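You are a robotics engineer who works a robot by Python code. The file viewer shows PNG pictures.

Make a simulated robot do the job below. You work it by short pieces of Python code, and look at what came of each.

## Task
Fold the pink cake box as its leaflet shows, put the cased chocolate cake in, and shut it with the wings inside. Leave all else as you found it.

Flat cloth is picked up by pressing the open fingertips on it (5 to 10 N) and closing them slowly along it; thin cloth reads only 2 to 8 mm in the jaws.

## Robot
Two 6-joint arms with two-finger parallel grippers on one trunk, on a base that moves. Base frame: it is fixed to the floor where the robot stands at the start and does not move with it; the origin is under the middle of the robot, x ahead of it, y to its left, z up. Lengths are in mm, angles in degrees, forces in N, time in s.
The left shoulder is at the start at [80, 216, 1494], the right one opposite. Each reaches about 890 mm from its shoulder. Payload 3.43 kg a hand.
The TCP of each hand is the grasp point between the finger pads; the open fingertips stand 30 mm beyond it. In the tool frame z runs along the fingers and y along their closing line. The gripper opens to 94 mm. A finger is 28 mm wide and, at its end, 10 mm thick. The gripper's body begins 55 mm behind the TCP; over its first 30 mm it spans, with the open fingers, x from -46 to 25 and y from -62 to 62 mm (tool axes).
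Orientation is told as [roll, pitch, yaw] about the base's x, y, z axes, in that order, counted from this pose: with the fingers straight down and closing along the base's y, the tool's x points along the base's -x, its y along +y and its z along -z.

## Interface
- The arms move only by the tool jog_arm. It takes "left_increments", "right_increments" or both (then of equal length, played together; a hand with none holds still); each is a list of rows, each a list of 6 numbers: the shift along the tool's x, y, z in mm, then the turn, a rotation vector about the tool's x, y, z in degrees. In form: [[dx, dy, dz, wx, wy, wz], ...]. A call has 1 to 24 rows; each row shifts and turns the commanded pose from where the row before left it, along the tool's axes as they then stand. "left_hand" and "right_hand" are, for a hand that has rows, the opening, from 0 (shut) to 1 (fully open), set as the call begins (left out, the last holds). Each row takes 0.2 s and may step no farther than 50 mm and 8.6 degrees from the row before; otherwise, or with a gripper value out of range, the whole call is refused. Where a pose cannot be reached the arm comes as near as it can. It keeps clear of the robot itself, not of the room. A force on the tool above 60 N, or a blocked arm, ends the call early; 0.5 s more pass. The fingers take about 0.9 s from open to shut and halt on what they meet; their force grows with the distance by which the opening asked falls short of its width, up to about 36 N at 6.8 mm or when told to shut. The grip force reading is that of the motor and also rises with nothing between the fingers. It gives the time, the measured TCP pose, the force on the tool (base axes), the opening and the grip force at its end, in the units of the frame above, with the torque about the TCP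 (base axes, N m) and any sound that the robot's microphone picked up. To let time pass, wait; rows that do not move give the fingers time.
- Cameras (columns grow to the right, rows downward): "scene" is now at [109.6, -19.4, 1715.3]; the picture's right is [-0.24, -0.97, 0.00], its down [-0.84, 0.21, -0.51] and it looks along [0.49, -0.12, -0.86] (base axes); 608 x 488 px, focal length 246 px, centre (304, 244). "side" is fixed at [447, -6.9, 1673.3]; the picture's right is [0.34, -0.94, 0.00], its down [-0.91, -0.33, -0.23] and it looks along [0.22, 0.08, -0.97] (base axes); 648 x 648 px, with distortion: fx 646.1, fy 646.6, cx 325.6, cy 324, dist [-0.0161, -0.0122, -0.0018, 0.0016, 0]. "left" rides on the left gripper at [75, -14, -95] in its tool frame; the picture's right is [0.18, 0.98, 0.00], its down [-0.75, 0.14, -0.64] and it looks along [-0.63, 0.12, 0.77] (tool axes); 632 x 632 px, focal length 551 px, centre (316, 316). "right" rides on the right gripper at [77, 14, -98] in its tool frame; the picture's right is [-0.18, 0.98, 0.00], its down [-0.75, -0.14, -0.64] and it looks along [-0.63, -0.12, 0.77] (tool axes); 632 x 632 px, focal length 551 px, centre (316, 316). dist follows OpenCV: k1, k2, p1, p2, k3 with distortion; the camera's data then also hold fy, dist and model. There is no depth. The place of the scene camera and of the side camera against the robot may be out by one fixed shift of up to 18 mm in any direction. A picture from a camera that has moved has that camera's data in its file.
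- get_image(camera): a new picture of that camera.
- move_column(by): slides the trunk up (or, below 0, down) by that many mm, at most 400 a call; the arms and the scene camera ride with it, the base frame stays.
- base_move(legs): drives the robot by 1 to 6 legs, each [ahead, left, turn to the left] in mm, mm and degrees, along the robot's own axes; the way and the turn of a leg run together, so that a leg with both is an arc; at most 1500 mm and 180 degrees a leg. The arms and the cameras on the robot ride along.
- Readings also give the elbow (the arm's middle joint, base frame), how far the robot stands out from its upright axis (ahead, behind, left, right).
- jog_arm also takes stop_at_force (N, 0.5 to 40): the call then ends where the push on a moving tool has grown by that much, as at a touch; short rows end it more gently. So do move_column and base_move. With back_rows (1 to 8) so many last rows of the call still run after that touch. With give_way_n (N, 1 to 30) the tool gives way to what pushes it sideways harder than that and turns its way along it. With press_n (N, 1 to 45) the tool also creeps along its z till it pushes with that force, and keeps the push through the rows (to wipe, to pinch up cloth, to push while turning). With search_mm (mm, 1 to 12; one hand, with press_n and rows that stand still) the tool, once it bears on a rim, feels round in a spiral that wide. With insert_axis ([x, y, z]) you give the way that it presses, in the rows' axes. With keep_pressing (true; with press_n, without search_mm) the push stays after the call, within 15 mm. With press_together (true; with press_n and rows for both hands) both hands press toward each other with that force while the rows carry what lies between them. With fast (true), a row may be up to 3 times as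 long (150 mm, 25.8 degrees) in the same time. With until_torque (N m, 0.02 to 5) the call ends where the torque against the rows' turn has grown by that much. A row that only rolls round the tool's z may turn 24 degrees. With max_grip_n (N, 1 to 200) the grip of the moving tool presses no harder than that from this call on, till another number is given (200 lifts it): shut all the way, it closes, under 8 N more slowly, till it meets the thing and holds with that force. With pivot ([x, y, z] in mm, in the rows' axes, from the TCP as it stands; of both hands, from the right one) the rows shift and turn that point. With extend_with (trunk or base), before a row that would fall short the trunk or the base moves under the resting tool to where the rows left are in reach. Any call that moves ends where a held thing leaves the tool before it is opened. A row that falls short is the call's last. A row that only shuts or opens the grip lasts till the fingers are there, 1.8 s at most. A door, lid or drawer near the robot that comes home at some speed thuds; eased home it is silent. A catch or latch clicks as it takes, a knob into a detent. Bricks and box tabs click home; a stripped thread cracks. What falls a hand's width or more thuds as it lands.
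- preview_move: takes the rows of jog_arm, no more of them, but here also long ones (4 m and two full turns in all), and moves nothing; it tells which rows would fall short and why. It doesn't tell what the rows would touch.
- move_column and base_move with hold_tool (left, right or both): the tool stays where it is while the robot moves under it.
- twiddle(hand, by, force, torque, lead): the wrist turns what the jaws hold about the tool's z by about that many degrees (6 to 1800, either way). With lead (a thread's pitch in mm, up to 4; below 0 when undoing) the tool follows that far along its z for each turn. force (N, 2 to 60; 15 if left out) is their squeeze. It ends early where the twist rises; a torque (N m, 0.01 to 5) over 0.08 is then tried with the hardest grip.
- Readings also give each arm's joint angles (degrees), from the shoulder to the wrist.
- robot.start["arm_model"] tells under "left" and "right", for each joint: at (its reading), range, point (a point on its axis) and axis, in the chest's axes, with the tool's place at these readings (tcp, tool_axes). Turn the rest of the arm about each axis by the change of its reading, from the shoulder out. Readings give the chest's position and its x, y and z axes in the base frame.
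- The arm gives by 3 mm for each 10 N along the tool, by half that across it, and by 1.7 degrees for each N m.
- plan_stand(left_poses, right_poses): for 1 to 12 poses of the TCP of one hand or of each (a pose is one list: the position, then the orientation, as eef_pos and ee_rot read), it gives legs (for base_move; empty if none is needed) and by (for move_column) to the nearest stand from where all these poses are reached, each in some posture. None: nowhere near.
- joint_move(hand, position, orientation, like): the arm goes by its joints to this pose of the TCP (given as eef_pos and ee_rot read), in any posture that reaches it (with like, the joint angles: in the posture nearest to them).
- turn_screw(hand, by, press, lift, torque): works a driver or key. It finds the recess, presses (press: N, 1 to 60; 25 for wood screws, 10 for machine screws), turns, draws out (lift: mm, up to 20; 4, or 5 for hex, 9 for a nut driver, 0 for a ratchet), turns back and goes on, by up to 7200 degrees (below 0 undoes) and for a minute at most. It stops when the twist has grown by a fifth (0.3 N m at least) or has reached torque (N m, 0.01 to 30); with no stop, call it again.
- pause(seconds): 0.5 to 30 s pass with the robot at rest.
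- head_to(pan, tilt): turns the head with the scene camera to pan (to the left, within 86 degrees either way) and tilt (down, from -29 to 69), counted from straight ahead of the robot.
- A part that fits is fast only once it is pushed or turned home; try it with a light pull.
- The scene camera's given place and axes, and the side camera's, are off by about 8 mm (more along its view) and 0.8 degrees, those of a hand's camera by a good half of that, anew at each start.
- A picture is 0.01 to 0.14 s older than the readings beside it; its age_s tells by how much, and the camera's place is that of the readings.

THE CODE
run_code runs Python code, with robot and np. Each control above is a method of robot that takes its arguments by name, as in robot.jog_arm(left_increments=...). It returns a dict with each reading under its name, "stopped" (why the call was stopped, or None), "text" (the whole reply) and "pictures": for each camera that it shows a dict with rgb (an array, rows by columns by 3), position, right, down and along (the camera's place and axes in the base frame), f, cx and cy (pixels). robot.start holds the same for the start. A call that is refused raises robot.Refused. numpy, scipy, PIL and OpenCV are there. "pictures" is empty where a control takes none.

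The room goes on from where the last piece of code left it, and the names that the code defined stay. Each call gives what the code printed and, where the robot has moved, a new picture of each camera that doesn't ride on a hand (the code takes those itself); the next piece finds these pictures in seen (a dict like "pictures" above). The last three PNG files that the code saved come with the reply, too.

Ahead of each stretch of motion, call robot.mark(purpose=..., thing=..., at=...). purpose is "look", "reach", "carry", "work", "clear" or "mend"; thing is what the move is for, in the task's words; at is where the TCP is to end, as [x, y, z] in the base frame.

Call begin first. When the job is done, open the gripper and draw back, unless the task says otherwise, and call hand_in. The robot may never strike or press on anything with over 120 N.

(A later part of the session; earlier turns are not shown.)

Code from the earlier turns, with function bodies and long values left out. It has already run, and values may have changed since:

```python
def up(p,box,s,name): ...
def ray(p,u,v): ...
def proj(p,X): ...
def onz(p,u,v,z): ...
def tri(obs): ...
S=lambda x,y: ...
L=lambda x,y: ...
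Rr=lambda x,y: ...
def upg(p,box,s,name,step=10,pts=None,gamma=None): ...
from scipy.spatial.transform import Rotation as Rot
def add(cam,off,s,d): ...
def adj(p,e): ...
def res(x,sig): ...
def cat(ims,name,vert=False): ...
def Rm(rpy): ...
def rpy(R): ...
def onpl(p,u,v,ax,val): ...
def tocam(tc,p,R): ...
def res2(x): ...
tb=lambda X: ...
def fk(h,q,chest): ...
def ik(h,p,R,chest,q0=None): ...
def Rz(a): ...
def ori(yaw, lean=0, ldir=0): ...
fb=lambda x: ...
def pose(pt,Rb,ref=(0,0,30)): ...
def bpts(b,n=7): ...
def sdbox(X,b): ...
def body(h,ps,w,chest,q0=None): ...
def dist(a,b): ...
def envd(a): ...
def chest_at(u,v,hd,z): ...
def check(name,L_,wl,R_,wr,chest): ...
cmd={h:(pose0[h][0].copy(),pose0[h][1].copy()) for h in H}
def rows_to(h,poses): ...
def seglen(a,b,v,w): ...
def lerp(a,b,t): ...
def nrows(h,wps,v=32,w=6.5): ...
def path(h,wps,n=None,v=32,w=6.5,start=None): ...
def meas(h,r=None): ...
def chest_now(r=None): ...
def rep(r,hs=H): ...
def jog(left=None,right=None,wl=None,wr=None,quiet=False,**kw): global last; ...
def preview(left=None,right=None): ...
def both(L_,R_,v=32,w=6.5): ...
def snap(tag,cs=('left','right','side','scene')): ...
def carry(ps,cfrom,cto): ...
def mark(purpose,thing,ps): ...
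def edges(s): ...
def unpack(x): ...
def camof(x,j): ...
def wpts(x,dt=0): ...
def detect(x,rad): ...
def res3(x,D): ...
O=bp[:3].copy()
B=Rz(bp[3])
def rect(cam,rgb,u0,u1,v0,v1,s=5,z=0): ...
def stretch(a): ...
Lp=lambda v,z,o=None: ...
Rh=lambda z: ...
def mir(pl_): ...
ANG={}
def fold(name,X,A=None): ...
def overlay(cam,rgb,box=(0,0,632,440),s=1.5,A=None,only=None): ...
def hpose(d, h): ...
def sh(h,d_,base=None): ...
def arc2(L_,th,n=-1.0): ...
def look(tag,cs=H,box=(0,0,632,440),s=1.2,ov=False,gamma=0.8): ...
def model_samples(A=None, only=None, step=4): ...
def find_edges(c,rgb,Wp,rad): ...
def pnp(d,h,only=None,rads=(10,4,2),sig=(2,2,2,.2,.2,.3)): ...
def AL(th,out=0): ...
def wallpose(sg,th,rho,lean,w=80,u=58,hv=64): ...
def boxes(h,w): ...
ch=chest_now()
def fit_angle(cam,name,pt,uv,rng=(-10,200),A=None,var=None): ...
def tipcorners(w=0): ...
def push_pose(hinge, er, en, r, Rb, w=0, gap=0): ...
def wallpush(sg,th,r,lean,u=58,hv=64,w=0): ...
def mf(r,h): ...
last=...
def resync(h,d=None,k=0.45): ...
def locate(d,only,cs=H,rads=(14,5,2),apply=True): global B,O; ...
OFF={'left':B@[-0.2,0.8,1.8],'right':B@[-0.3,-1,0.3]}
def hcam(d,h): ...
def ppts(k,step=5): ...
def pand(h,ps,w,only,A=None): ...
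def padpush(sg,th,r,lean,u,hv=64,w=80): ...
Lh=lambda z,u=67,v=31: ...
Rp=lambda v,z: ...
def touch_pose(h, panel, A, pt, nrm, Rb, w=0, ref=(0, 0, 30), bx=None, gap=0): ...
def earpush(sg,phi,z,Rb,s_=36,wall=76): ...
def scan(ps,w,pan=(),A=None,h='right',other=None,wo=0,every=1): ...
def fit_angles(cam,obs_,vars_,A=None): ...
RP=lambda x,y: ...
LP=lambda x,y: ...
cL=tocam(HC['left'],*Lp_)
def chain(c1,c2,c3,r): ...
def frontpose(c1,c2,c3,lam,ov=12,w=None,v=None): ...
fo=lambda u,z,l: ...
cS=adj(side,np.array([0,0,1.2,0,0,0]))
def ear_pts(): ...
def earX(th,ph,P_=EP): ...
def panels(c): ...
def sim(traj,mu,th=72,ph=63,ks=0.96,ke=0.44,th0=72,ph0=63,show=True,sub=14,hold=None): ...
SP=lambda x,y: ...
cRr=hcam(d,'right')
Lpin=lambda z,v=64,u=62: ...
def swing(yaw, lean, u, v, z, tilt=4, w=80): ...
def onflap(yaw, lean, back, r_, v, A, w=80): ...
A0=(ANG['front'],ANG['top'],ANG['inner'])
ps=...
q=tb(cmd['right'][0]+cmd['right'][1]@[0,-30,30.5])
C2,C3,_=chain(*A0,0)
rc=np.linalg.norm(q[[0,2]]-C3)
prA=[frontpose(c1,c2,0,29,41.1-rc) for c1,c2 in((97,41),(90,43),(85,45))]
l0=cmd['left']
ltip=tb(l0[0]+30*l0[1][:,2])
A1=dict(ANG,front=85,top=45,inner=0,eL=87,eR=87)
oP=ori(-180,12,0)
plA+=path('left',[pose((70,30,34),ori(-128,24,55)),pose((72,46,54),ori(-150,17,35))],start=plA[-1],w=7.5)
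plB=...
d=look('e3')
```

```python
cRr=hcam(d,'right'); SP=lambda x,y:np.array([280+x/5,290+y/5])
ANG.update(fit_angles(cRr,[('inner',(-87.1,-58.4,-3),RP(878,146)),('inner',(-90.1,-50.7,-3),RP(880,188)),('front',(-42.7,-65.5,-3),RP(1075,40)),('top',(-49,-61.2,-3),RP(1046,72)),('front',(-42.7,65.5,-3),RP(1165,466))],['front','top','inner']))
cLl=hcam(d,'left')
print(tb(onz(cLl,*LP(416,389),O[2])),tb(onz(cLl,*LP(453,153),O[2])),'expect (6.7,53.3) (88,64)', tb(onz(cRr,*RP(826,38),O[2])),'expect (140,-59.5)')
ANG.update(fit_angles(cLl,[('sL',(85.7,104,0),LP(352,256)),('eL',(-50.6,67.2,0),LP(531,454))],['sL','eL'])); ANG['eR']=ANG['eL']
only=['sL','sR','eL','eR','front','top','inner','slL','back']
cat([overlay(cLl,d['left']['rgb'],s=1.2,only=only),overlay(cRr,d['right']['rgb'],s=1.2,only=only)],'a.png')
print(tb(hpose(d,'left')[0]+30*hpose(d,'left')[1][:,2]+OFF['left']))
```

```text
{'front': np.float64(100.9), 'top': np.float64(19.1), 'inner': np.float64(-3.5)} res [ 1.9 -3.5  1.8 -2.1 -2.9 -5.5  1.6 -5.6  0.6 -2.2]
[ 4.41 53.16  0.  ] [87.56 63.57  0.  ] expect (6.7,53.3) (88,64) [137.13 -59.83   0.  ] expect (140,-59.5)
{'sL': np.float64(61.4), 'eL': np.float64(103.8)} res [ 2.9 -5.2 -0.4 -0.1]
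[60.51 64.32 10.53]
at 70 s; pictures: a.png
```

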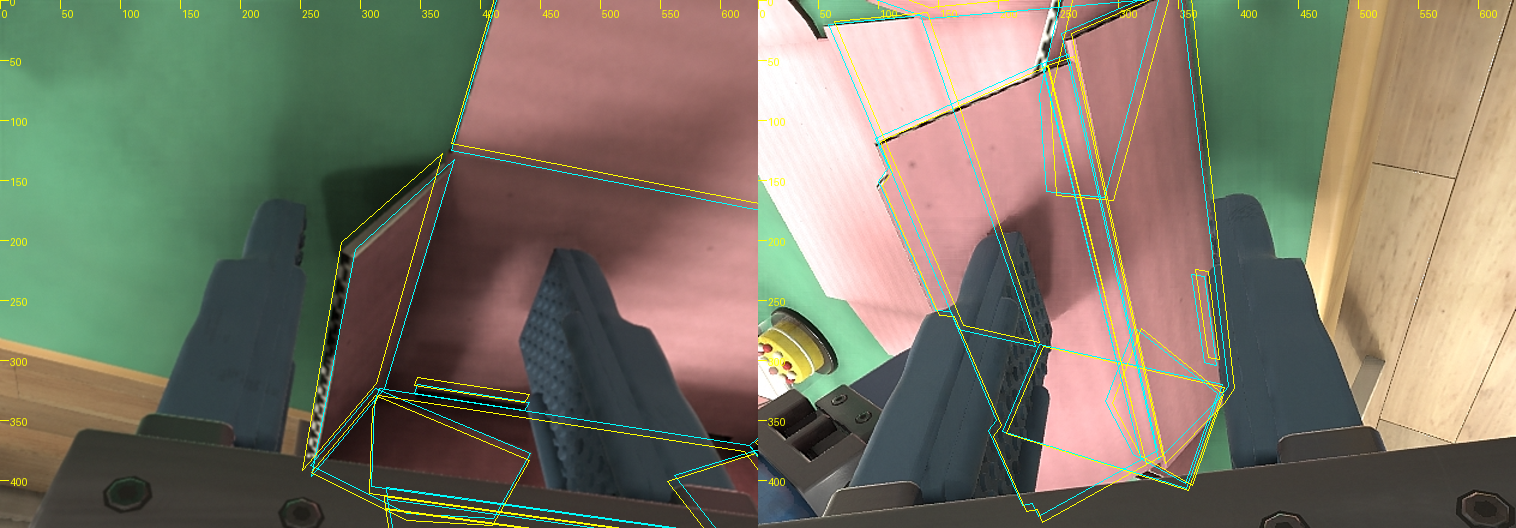

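```python
q=tb(cmd['right'][0]+cmd['right'][1]@[0,-30,30.5]); print(q)
pr=[frontpose(c1,c2,0,29,41.1-rc) for c1,c2 in((93,19),(87,18),(84,18))]; print([tb(a[0]+a[1]@[0,-30,30.5]) for a in pr])
cmd['left']=sh('left',(-3,0,2))
pl=[Lpin(7,u=62)]
r=jog(pl,pr,quiet=True)
mark('work','left side wall of the pink cake box',pl[-1])
r=jog([cmd['left']],None,wl=0); d=look('e4')
upg(d['side'],(280,290,470,440),5,'b.png',step=20)
```

```text
[ 15.27 -20.    66.19]
[array([ 11.54, -20.  ,  71.39]), array([  3.26, -20.  ,  72.54]), array([ -0.62, -20.  ,  72.71])]
left tip [62.4 63.1  6.6] meas-cmd [ 0.4 -1.1 -0.4] [0.4 0.  0. ] F [ 0.9 -1.4  3. ] T [-0.07 -0.03  0.04] w 6.4 g 36.0
right tip [-26.8 -20.2  59. ] meas-cmd [ 0.4 -0.2  0.5] [-0.1  0.1  0.2] F [-1.  -0.2 -0.2] T [-0.03 -0.01 -0.01] w 39.9 g 0.0
  t 72.7 stopped None ['left_mean force: [0.2, -0.41, 1.0]', 'right_mean force: [-0.13, -0.03, -0.08]', "left joints allow a turn about the tool's z of: [10.0, -330.0]"]
at 73 s; pictures: scene, side, a.png, b.png
```

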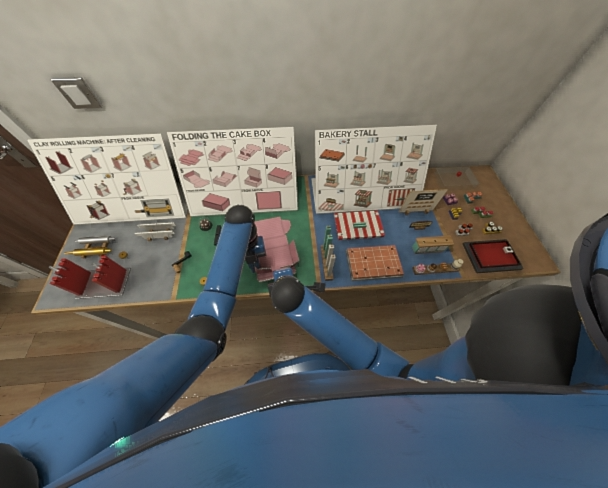

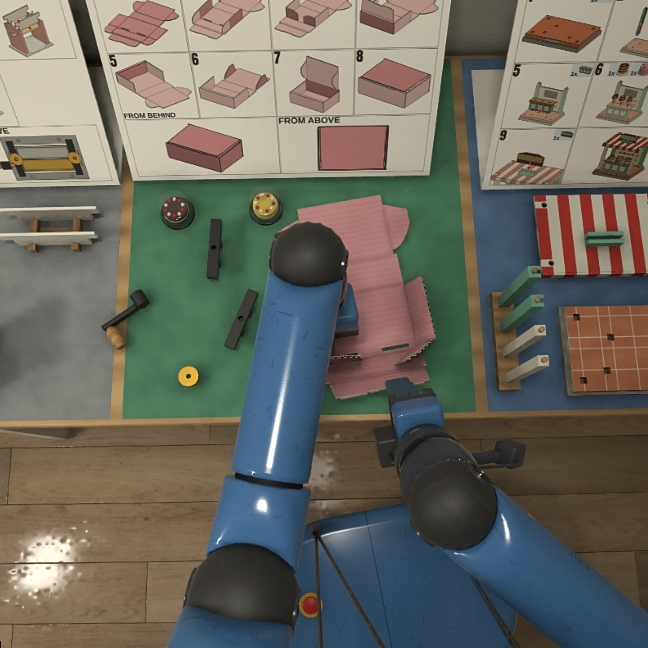

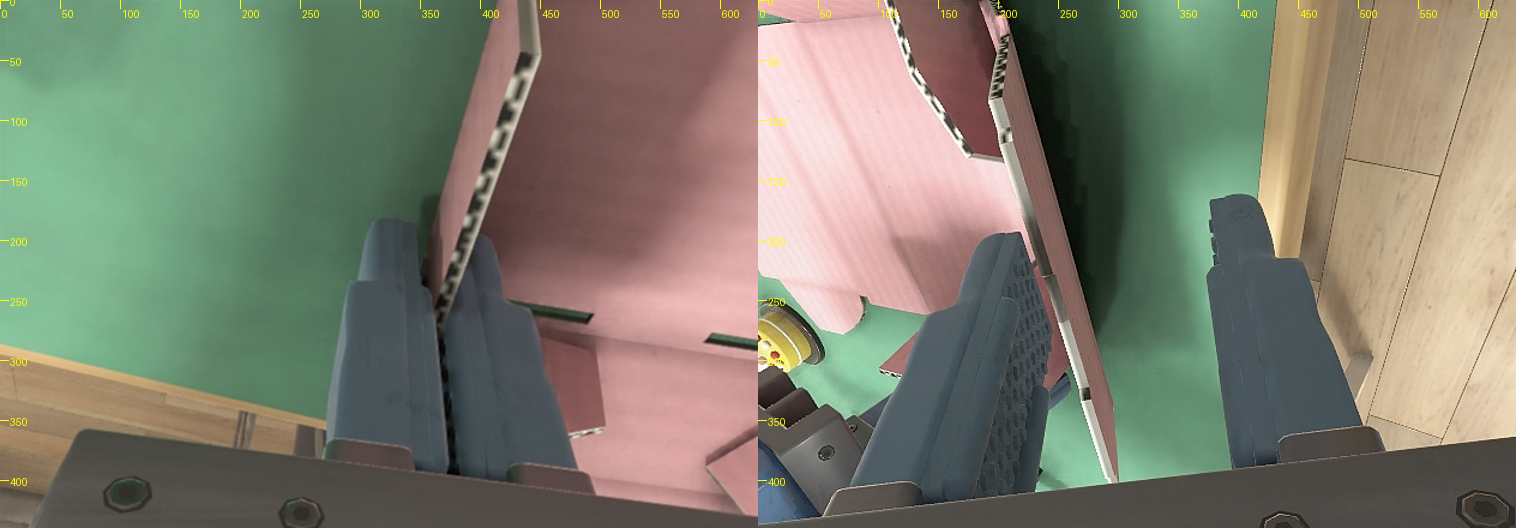

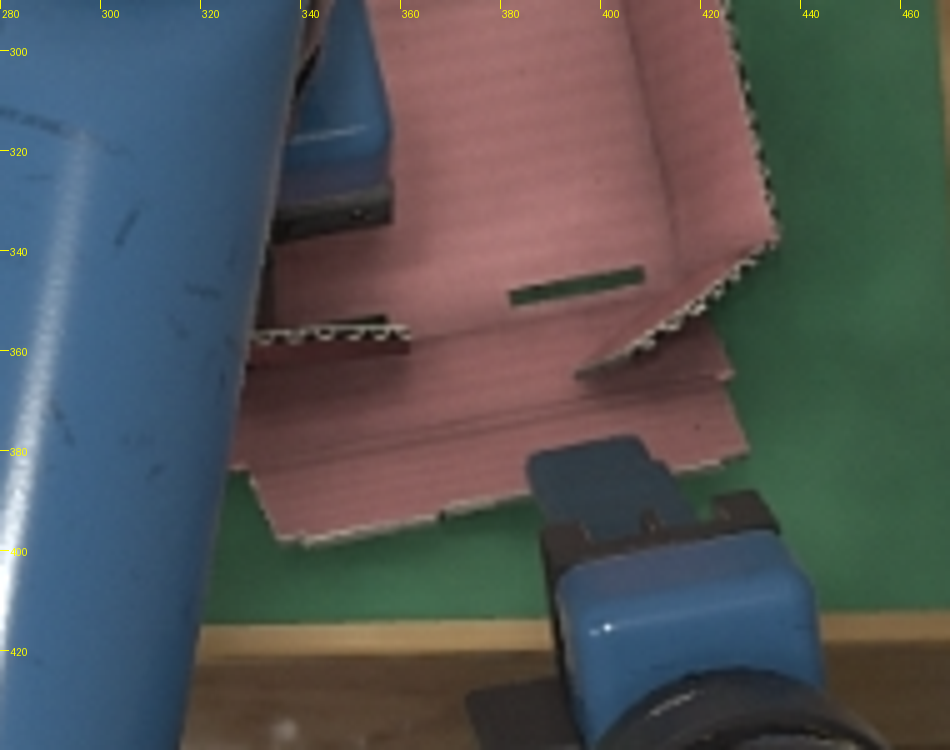

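```python
O_old=O.copy(); B_old=B.copy()
X1=tb(onz(cS,*SP(644,266),O[2])); print(X1)
O=O+B@[X1[0]-6.7,X1[1]+53.3,0]
C=locate(d,['floor','wR','lid','back'],('side','left','right'),rads=(12,6,3,2))
ANG.update(sL=90,sR=72,eR=65,eL=82,front=50,top=15,inner=0)
cRr=C['right']
ANG.update(fit_angles(cRr,[('inner',(-87.1,-58.4,-1.5),RP(996,98)),('inner',(-90.1,-50.7,-1.5),RP(1007,143)),('inner',(-90.1,50.7,-1.5),RP(1114,482)),('front',(-42.7,-65.5,0),SP(735,376),cS),('inner',(-87.1,-58.4,-1.5),SP(749,451),cS),('inner',(-87.1,58.4,-1.5),SP(277,540),cS)],['front','top']))
ANG.update(fit_angles(cRr,[('eR',(-50.6,-92.2,-1.5),RP(969,155)),('sR',(1.2,-104,-1.5),SP(774,237),cS),('eR',(-50.6,-67.2,-1.5),SP(576,376),cS)],['sR','eR']))
print(chain(ANG['front'],ANG['top'],0,41.1)); rep(last)
p,R=meas('right'); print('pads',tb(p+R@[0,-20,30]),tb(p+R@[0,20,30]))
print((O-O_old)@B_old)
cat([overlay(C['left'],d['left']['rgb'],s=1.2,only=only),overlay(cRr,d['right']['rgb'],s=1.2,only=only)],'a.png')
```

```text
[ 53.43 -55.84   0.  ]
locate n [78, 13, 21] res 0.19 move [-0.26  0.16  0.64] cam [ 0.1  0.2 -0.1  0.9  0.4 -0.4 -1.7 -1.5 -1.1]
{'front': np.float64(48.1), 'top': np.float64(3.3)} res [-1.8 -4.8 -1.  -6.3 -2.8 -7.5 -0.3 -2.4  0.6  2.   0.8  2.1]
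{'sR': np.float64(62.4), 'eR': np.float64(61.4)} res [-0.2 -0.   0.3  0.3 -0.7  1. ]
(array([-29.19,  28.78]), array([-33.13,  33.7 ]), array([-58.79,  65.81]))
left tip [16.6 65.3  6.6] meas-cmd [ 0.3 -1.1 -0.4] [ 0.4 -0.   0. ] F [ 0.9 -1.5  3. ] T [-0.07 -0.03  0.04] w 6.4 g 36.0
right tip [-73.4 -17.   59. ] meas-cmd [ 0.4 -0.2  0.5] [-0.1  0.1  0.2] F [-1.  -0.2 -0.2] T [-0.03 -0.01 -0.01] w 39.9 g 0.0
  t 72.7 stopped None ['left_mean force: [0.2, -0.41, 1.0]', 'right_mean force: [-0.13, -0.03, -0.08]', "left joints allow a turn about the tool's z of: [10.0, -330.0]"]
pads [-55.92 -17.11  68.71] [-90.93 -16.88  49.38]
[46.47 -2.38  0.  ]
at 73 s; pictures: a.png
```

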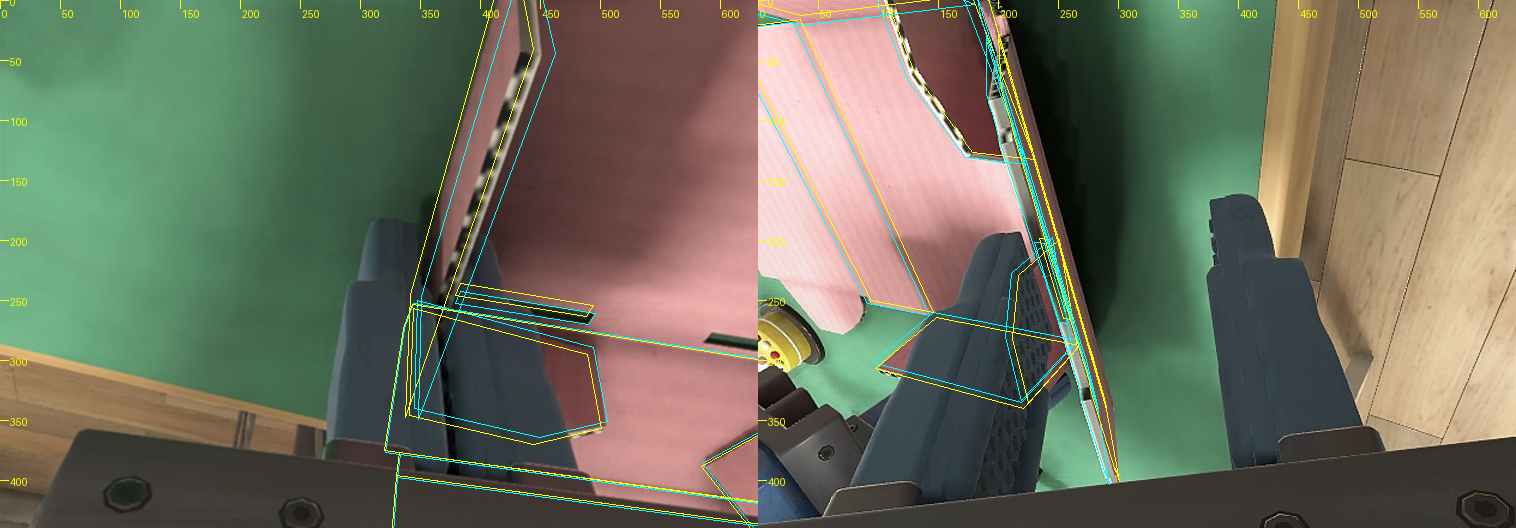

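```python
oG=ori(90,29,180)
pr=[pose((-67,-17,55),oG),pose((-53,-17,51),oG),pose((-44,-17,51),oG)]
mark('mend','pink cake box',pr[-1])
r=jog(None,pr,quiet=True); d=snap('e5',('right',))
r=jog(None,[cmd['right']],wr=0)
if 2<r['right_opening']<9:
    r=jog([cmd['left']],None,wl=16,quiet=True)
    pr=path('right',[sh('right',(-49,0,0))],n=5)
    mark('mend','pink cake box',pr[-1])
    r=jog(None,pr,quiet=True)
    r=jog([cmd['left']],None,wl=0)
    O=O+B@[-49,0,0]
d=look('e6'); upg(d['side'],(280,290,470,460),5,'b.png',step=20)
```

```text
left tip [16.3 65.6  6.6] meas-cmd [ 0.1 -0.8 -0.4] [0.4 0.1 0. ] F [-0.3 -0.4  2.8] T [-0.1  -0.02  0.  ] w 6.4 g 36.0
right tip [-42.  -18.7  49. ] meas-cmd [ 2.1 -1.7 -1.9] [ 0.   0.1 -0. ] F [ 0.9 -0.2  0. ] T [ 0.09 -0.03 -0.02] w 2.1 g 35.9
  t 74.5 stopped None ['left_mean force: [0.75, -1.08, 2.82]', 'right_mean force: [-0.13, 0.19, 0.24]', "right joints allow a turn about the tool's z of: [220.0, -110.0]"]
left tip [16.1 66.1  7. ] meas-cmd [-0.1 -0.2 -0. ] [0.3 0.1 0. ] F [-1.6 -0.9  1. ] T [-0.05  0.01 -0.03] w 6.5 g 35.7
right tip [-92.5 -18.5  50.8] meas-cmd [ 0.4 -1.5 -0.2] [ 0.1 -0.2 -0.1] F [ 1.4 -0.5  0.2] T [ 0.08 -0.1  -0.1 ] w 2.4 g 36.7
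  t 77.4 stopped None ['left_mean force: [-0.28, -0.24, 0.59]', 'right_mean force: [0.51, 0.2, 0.25]', "left joints allow a turn about the tool's z of: [10.0, -330.0]"]
at 77 s; pictures: scene, side, a.png, b.png
```

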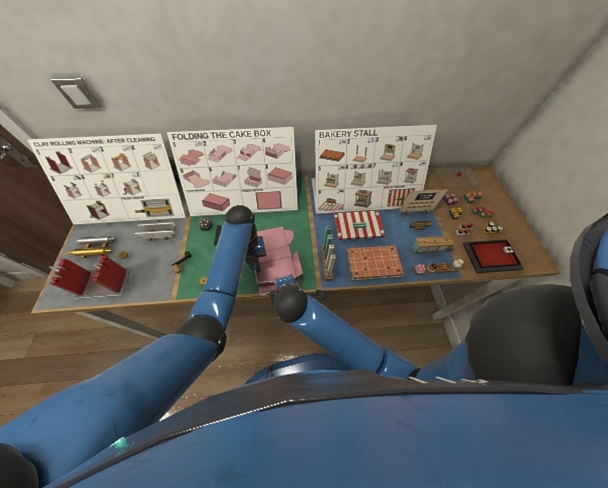

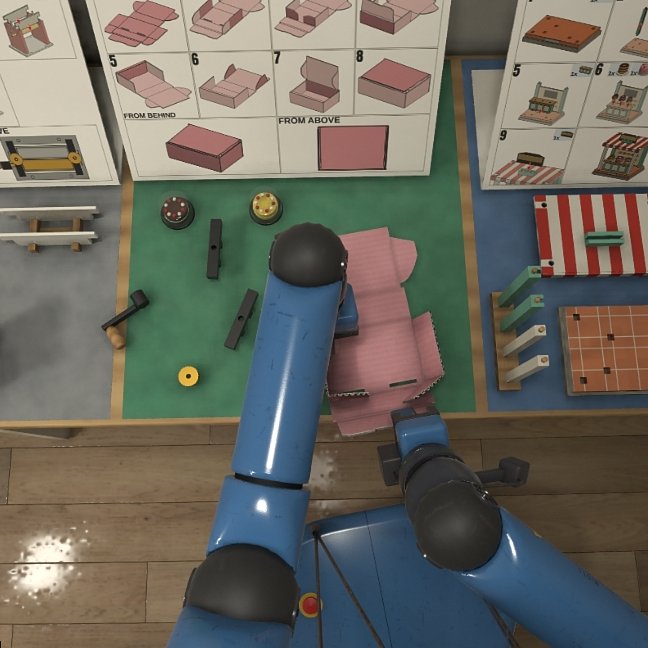

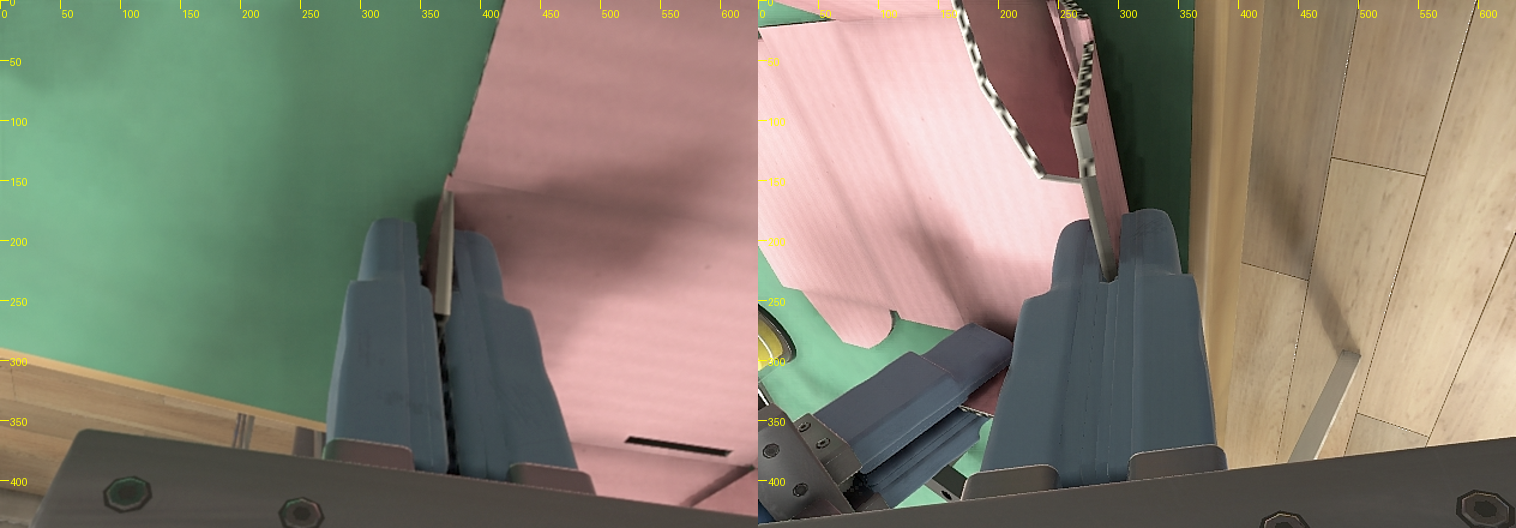

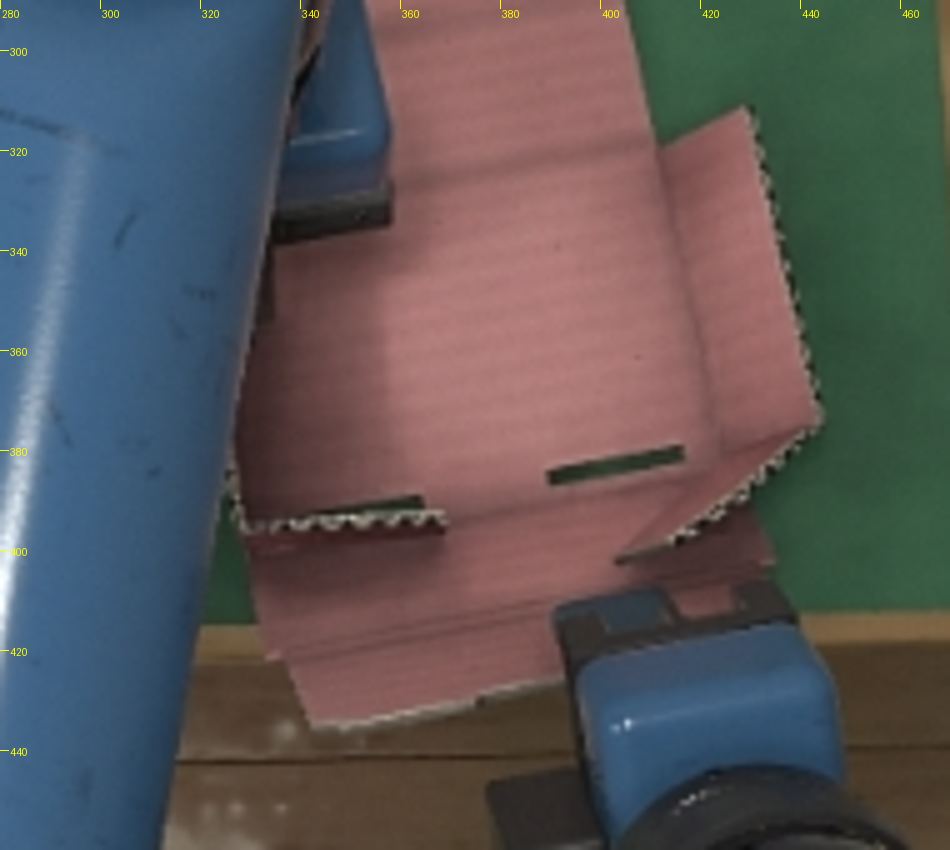

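```python
C=locate(d,['floor','wR','lid','back'],('side','left','right'),rads=(12,6,3,2)); rep(last)
W2=88
def two(psi,rho,tau,N=None,F=None,w=None):
    w=w or W2; Rb=ori(psi,rho,psi-90)@Rot.from_euler('y',-tau,degrees=True).as_matrix()
    return pose(N,Rb,(-14,w/2,30.5)) if N is not None else pose(F,Rb,(-14,-w/2,30.5))
def both_tips(psi,tau,Nu,Nz,Fv,Fz):
    rho=np.degrees(np.arcsin((Nz-Fz)/W2)); return two(psi,rho,tau,N=(Nu,Fv+W2*np.cos(np.radians(psi))*np.cos(np.radians(rho)),Nz))
def flap_pt(c,r_):
    g=np.radians(sum(c)); return chain(*c,r_)[2]-1.5*np.array([np.sin(g),np.cos(g)])
s1=[two(90,-26,0,N=(-74,-3,33)),two(86,-21,1,N=(-63,-4,39)),two(80,-16,2,N=(-53,-6,44)),two(73,-12,3,N=(-47,-9,46)),two(65,-9,4,N=(-43,-12,47)),two(57,-7,5,N=(-39,-16,48)),two(49,-4,6,N=(-35,-20,48)),two(41,-1,7,N=(-31,-22,48)),two(34,3,7,N=(-27,-21,47))]
s1+=[both_tips(29,8,-23,46,-94,33),both_tips(26,8,-20,46,-92,24)]
s2=[both_tips(25,8,-17,49,-84,26),both_tips(25,8,-14,55,-74,27),both_tips(25,8,-11,62,-67,27),both_tips(24,8,-5,67,-65.5,27)]
s3=[both_tips(psi,tau,*flap_pt(c,22),-65.5,27) for psi,tau,c in((19,8,(90,16,2)),(14,7,(90,36,3)),(9,5,(90,56,4)),(4,2,(90,74,4)),(0,0,(90,88,4)))]
def tips(ps,w):
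    for x in ps: print('N',tb(x[0]+x[1]@[-14,w/2,30.5]).round(),'F',tb(x[0]+x[1]@[-14,-w/2,30.5]).round(),end=' | ')
    print()
tips(s1+s2+s3,W2)
scan(s1+s2+s3,W2,['sR','eR','front'],dict(ANG,sR=58,eR=70,front=65),wo=6)
print(np.round([np.linalg.norm(np.array(rows_to('right',s1+s2+s3))[:,3:],axis=1)],1))
pv=preview(None,s1+s2+s3)
for v_ in (-15,-30): check('pinch',meas('left'),6,pose((1.2,v_,16),ori(-90)),30,ch)
```

```text
locate n [66, 28, 31] res 0.36 move [-0.32  0.84 -0.33] cam [-0.9 -0.3 -0.   0.6 -0.1 -1.8  1.8  1.4 -1.4]
left tip [65.1 65.6  7. ] meas-cmd [-0.1 -0.2 -0. ] [0.3 0.1 0. ] F [-1.6 -0.9  1. ] T [-0.05  0.01 -0.03] w 6.5 g 35.7
right tip [-43.1 -19.6  50.8] meas-cmd [ 0.4 -1.5 -0.2] [ 0.1 -0.2 -0.1] F [ 1.4 -0.5  0.2] T [ 0.08 -0.1  -0.1 ] w 2.4 g 36.7
  t 77.4 stopped None ['left_mean force: [-0.28, -0.24, 0.59]', 'right_mean force: [0.51, 0.2, 0.25]', "left joints allow a turn about the tool's z of: [10.0, -330.0]"]
N [-74.  -3.  33.] F [ 5. -3. 72.] | N [-63.  -4.  39.] F [ 19. -10.  71.] | N [-53.  -6.  44.] F [ 30. -21.  68.] | N [-47.  -9.  46.] F [ 35. -34.  64.] | N [-43. -12.  47.] F [ 36. -49.  61.] | N [-39. -16.  48.] F [ 34. -64.  59.] | N [-35. -20.  48.] F [ 31. -78.  54.] | N [-31. -22.  48.] F [ 27. -88.  50.] | N [-27. -21.  47.] F [ 22. -94.  42.] | N [-23. -18.  46.] F [ 19. -94.  33.] | N [-20. -15.  46.] F [ 17. -92.  24.] | N [-17.  -7.  49.] F [ 19. -84.  26.] | N [-14.   2.  55.] F [ 21. -74.  27.] | N [-11.   6.  62.] F [ 23. -67.  27.] | N [-5.  6. 67.] F [ 27. -65.  27.] | N [ 5.  9. 67.] F [ 31. -65.  27.] | N [14. 13. 62.] F [ 34. -65.  27.] | N [22. 17. 55.] F [ 35. -66.  27.] | N [25. 20. 47.] F [ 31. -66.  27.] | N [26. 22. 40.] F [ 26. -66.  27.] | 
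0 [-35. -17.  53.] gap 51 ('posts', 72) m 30 e 0 {'sR': 65, 'eR': 31, 'front': 42}
1 [-23. -21.  55.] gap 42 ('posts', 60) m 24 e 0 {'sR': 59, 'eR': 38, 'front': 42}
2 [-14. -27.  56.] gap 42 ('posts', 51) m 19 e 0 {'sR': 49, 'eR': 39, 'front': 33}
3 [-10. -35.  55.] gap 54 ('posts', 48) m 16 e 0 {'sR': 37, 'eR': 35, 'front': 28}
4 [ -9. -43.  53.] gap 59 ('posts', 53) m 14 e 0 {'sR': 27, 'eR': 31, 'front': 25}
5 [-10. -52.  53.] gap 62 ('posts', 59) m 14 e 0 {'sR': 22, 'eR': 27, 'front': 22}
6 [-11. -59.  50.] gap 70 ('posts', 47) m 13 e 0 {'sR': 18, 'eR': 22, 'front': 18}
7 [-13. -64.  48.] gap 76 ('posts', 35) m 13 e 0 {'sR': 15, 'eR': 18, 'front': 15}
8 [-14. -65.  43.] gap 76 ('posts', 27) m 13 e 0 {'sR': 11, 'eR': 15, 'front': 12}
9 [-14. -63.  38.] gap 76 ('posts', 17) m 15 e 0 {'sR': 7, 'eR': 15, 'front': 9}
10 [-14. -59.  34.] gap 78 ('posts', 7) m 15 e 0 {'sR': 7, 'eR': 14, 'front': 9}
11 [-12. -51.  36.] gap 71 ('posts', 14) m 15 e 0 {'sR': -1, 'eR': 7, 'front': 11}
12 [ -9. -42.  40.] gap 65 ('posts', 18) m 15 e 0 {'sR': -6, 'eR': -1, 'front': 17}
13 [ -7. -36.  43.] gap 63 ('posts', 17) m 14 e 0 {'sR': -6, 'eR': -4, 'front': 14}
14 [ -2. -35.  46.] gap 60 ('posts', 13) m 14 e 0 {'sR': -5, 'eR': 0, 'front': 15}
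15 [  5. -32.  46.] gap 51 ('posts', 15) m 17 e 0 {'sR': -4, 'eR': 3, 'front': 16}
16 [ 10. -29.  44.] gap 41 ('posts', 24) m 18 e 0 {'sR': -3, 'eR': 5, 'front': 18}
17 [ 14. -26.  40.] gap 33 ('posts', 39) m 18 e 0 {'sR': -1, 'eR': 6, 'front': 18}
18 [ 14. -24.  37.] gap 26 ('posts', 56) m 16 e 0 {'sR': 1, 'eR': 2, 'front': 15}
19 [ 12. -22.  34.] gap 20 ('posts', 68) m 13 e 0 {'sR': 3, 'eR': -2, 'front': 11}
[[3.  6.2 7.6 7.9 8.4 8.2 8.5 8.6 8.1 7.6 6.7 1.2 3.4 4.9 3.7 5.  5.6 6.9 7.4 6.1]]
PREVIEW ['every row is in reach']
pinch: gap 9 | L ('bar1', 67) low 84 q [ -20.   23.   70.    4. -104.  201.] e0 m-29 | R ('posts', 98) low 101 q [ -27.    6.   96.    0. -102.  118.] e0 m13
pinch: gap 12 | L ('bar1', 67) low 84 q [ -20.   23.   70.    4. -104.  201.] e0 m-29 | R ('posts', 84) low 101 q [ -25.    5.   97.    0. -102.  116.] e0 m13
at 77 s; pictures: scene, side
```

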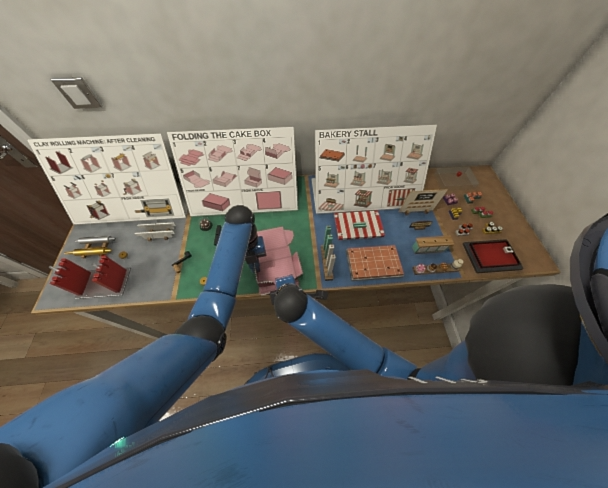

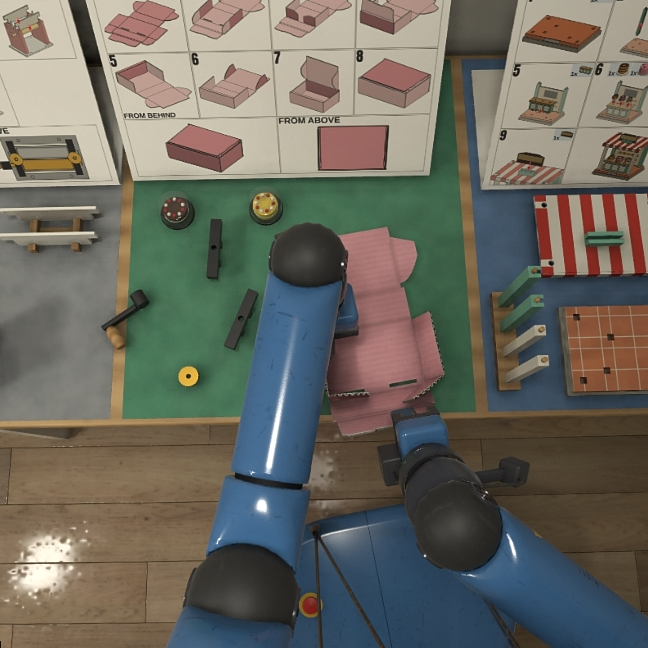

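```python
plS=[cmd['left']]*2+path('left',[sh('left',(0,15,-0.5))],n=5)
O=O+B@[0,15,0]; cmd['right']=sh('right',(0.5,-0.7,0))
s1=[two(88,-25,0,N=(-74,-12,33)),two(83,-20,1,N=(-63,-10,39)),two(77,-16,2,N=(-54,-9,44)),two(71,-12,3,N=(-48,-10,46)),two(64,-9,4,N=(-44,-13,47)),two(57,-7,5,N=(-40,-16,48)),two(50,-4,6,N=(-36,-20,48)),two(43,-2,7,N=(-32,-22,48)),two(37,2,7,N=(-28,-23,47))]
s1+=[both_tips(31,8,-24,46,-95,35),both_tips(27,8,-21,46,-93,26)]
s2=[both_tips(25,8,-19,47,-89,24),both_tips(25,8,-17,50,-82,26),both_tips(25,8,-14,55,-74,27),both_tips(25,8,-11,62,-68,27),both_tips(24,8,-6,67,-66,27)]
mx=np.linalg.norm(np.array(rows_to('right',s1+s2))[:,3:],axis=1).max(); print(mx)
bl=body('left',plS[-1],6,ch,last['left_joint angles']); bs=[body('right',q,W2,ch,last['right_joint angles']) for q in s1+s2]
g=min(dist(b,bl) for b in bs); e=min(envd(b)[1] for b in bs); print(g,e)
if mx<8.55 and g>20 and e>18:
    mark('reach','right side wall of the pink cake box',s1[-1])
    r=jog(plS,[cmd['right']]+s1,wr=W2); d=look('f1'); upg(d['side'],(280,290,470,460),4,'b.png',step=20)
```

```text
8.048279985673013
48.71795950456719 23
left tip [64.1 65.6  6.4] meas-cmd [-1.1 -0.3 -0.1] [ 0.4 -0.   0.1] F [ 0.9 -0.2  0.3] T [-0.01 -0.02  0.04] w 6.4 g 36.0
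right tip [-14.9 -61.9  34.4] meas-cmd [-0.7 -1.1 -0.2] [0.1 0.1 0.3] F [-0.5 -0.6  0.3] T [0.06 0.   0.03] w 87.5 g 0.2
  t 81.6 stopped None ["left joints allow a turn about the tool's z of: [10.0, -330.0]", "right joints allow a turn about the tool's z of: [180.0, -160.0]"]
at 82 s; pictures: scene, side, a.png, b.png
```

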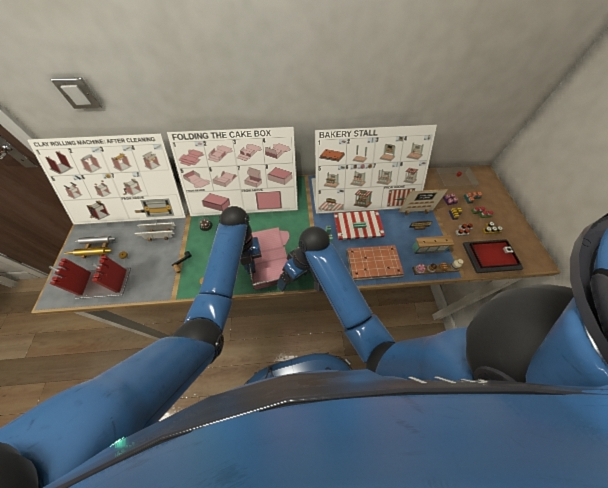

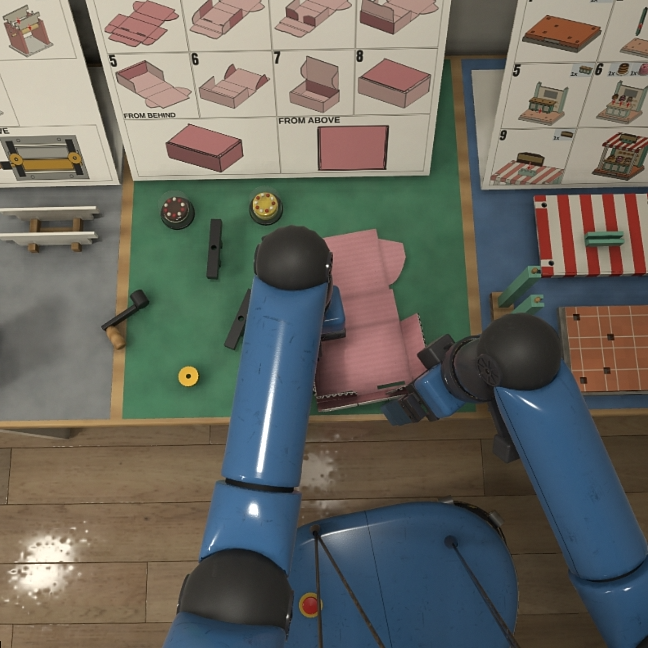

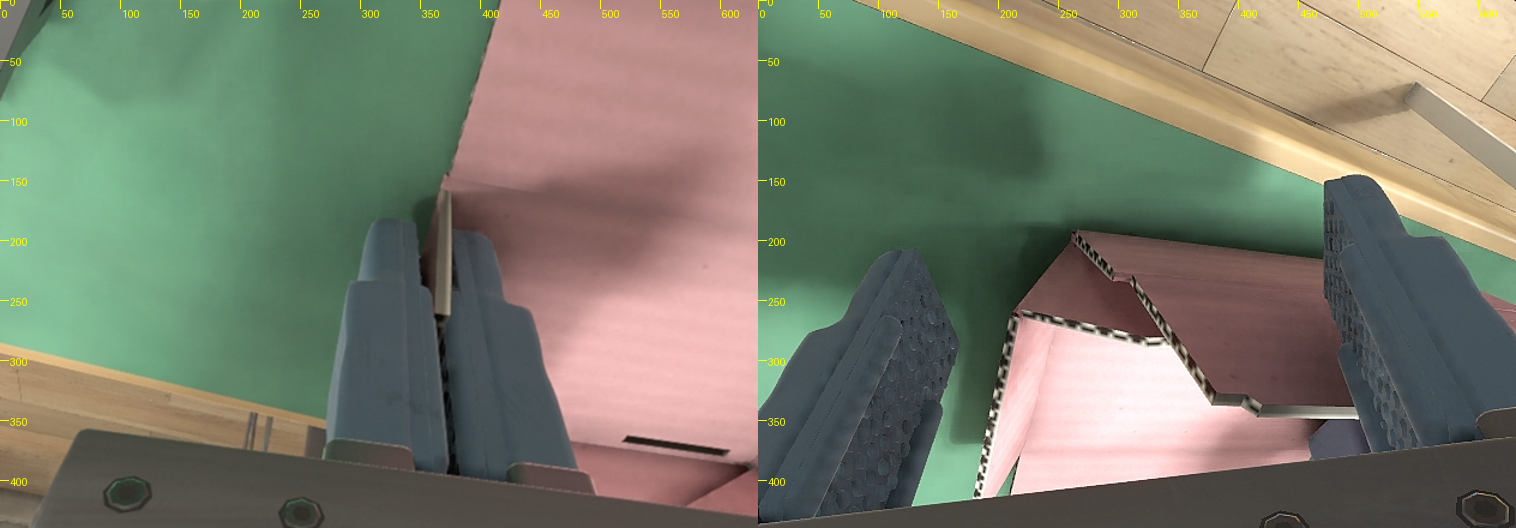

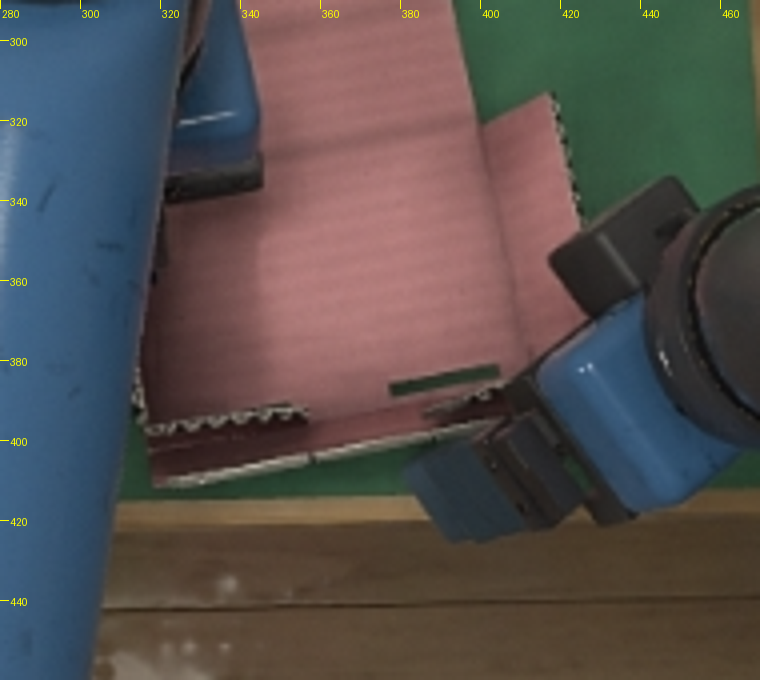

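```python
C=locate(d,['floor','wR','lid','back'],('side','left'),rads=(8,3,2))
s2=[both_tips(25,8,-19,47,-89,24),both_tips(25,8,-17,50,-82,26),both_tips(25,8,-14,55,-74,27),both_tips(25,8,-11,62,-68,27),both_tips(24,8,-6,67,-65,27)]
mark('work','right side wall and front wall of the pink cake box',s2[-1])
r=jog(None,s2); d=look('f2'); upg(d['side'],(280,290,470,460),4,'b.png',step=20)
```

```text
locate n [55, 29] res 0.28 move [0.54 0.56 0.2 ] cam [-0.4 -0.3  0.   1.3  0.7 -1.4]
left tip [64.2 64.8  6.4] meas-cmd [-0.7 -0.2 -0.1] [0.2 0.1 0.3] F [1.2 1.6 0. ] T [0.03 0.04 0.06] w 6.4 g 35.8
right tip [ -2.7 -35.8  45.6] meas-cmd [ 0.4 -1.5 -0.2] [-0.   0.1 -0. ] F [-1.3 -1.  -0.6] T [-0.06  0.04  0.02] w 87.5 g 0.4
  t 83.0 stopped None ["right joints allow a turn about the tool's z of: [170.0, -160.0]"]
at 83 s; pictures: scene, side, a.png, b.png
```

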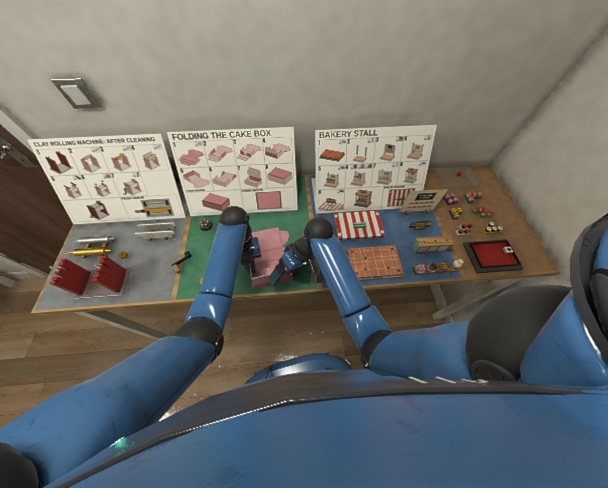

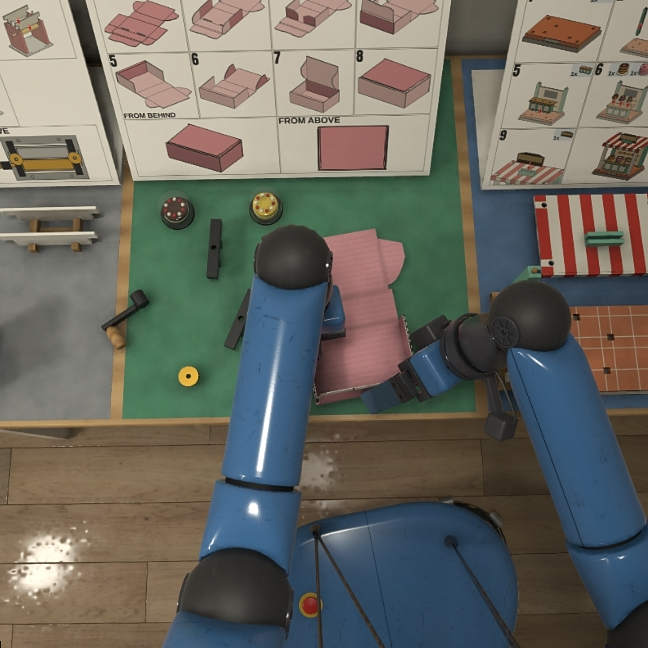

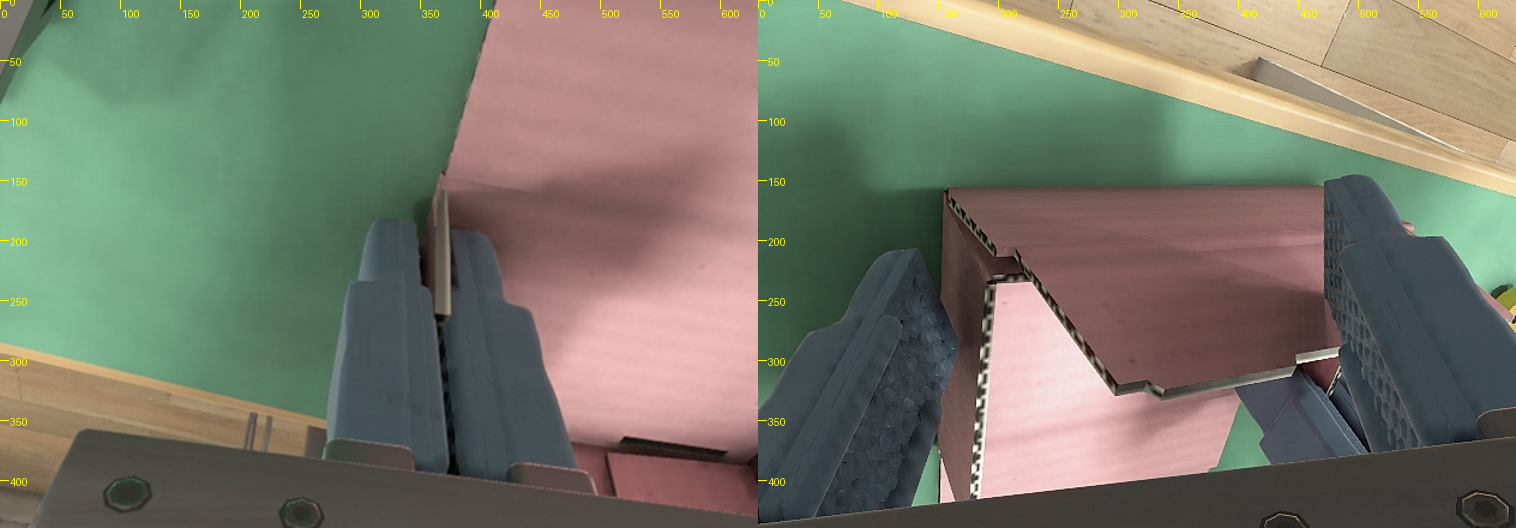

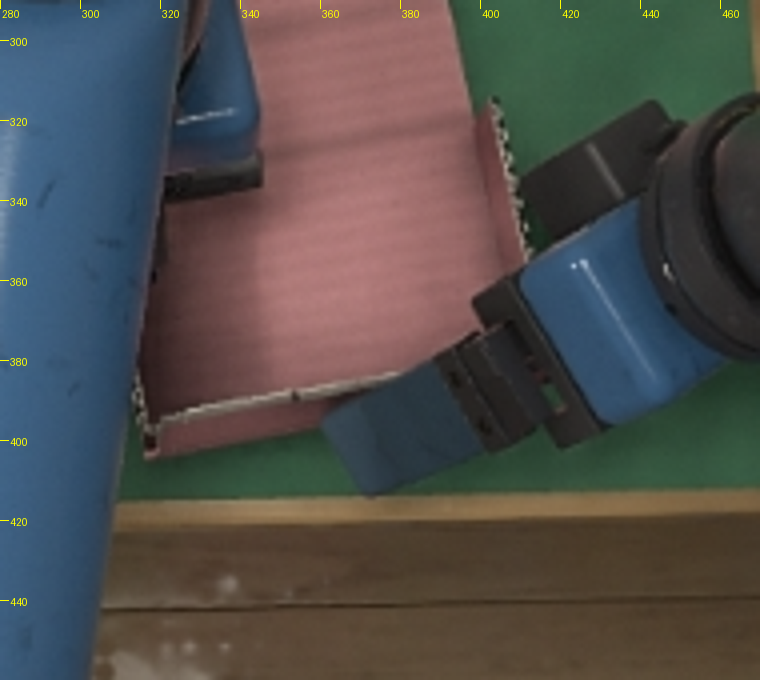

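```python
print(fit_angle(cS,'sR',(85.7,-104,-1.5),np.array([280+496/4,290+99/4])))
s3=[both_tips(psi,tau,*flap_pt(c,22),-64.5,27) for psi,tau,c in((20,8,(90,12,2)),(15,7,(90,32,3)),(10,5,(90,52,4)),(5,3,(90,70,4)),(1,1,(90,83,4)),(0,0,(90,89,4)))]
mark('work','inner wall of the pink cake box',s3[-1])
r=jog(None,s3); d=look('f3'); upg(d['side'],(280,290,470,460),4,'b.png',step=20)
```

```text
(88.0, 0.4)
left tip [64.4 66.   5.7] meas-cmd [-0.7  0.9 -0.7] [ 0.3 -0.4 -0.1] F [ 2.4  1.9 -0.4] T [ 0.01 -0.19 -0.06] w 6.4 g 36.1
right tip [ 13.8 -21.8  35.8] meas-cmd [ 1.4 -1.1  1.9] [ 0.5 -0.1 -0.1] F [-1.4 -0.4  3.5] T [0.13 0.05 0.07] w 87.5 g 0.0
  t 84.5 stopped None ["right joints allow a turn about the tool's z of: [100.0, -190.0]"]
at 85 s; pictures: scene, side, a.png, b.png
```

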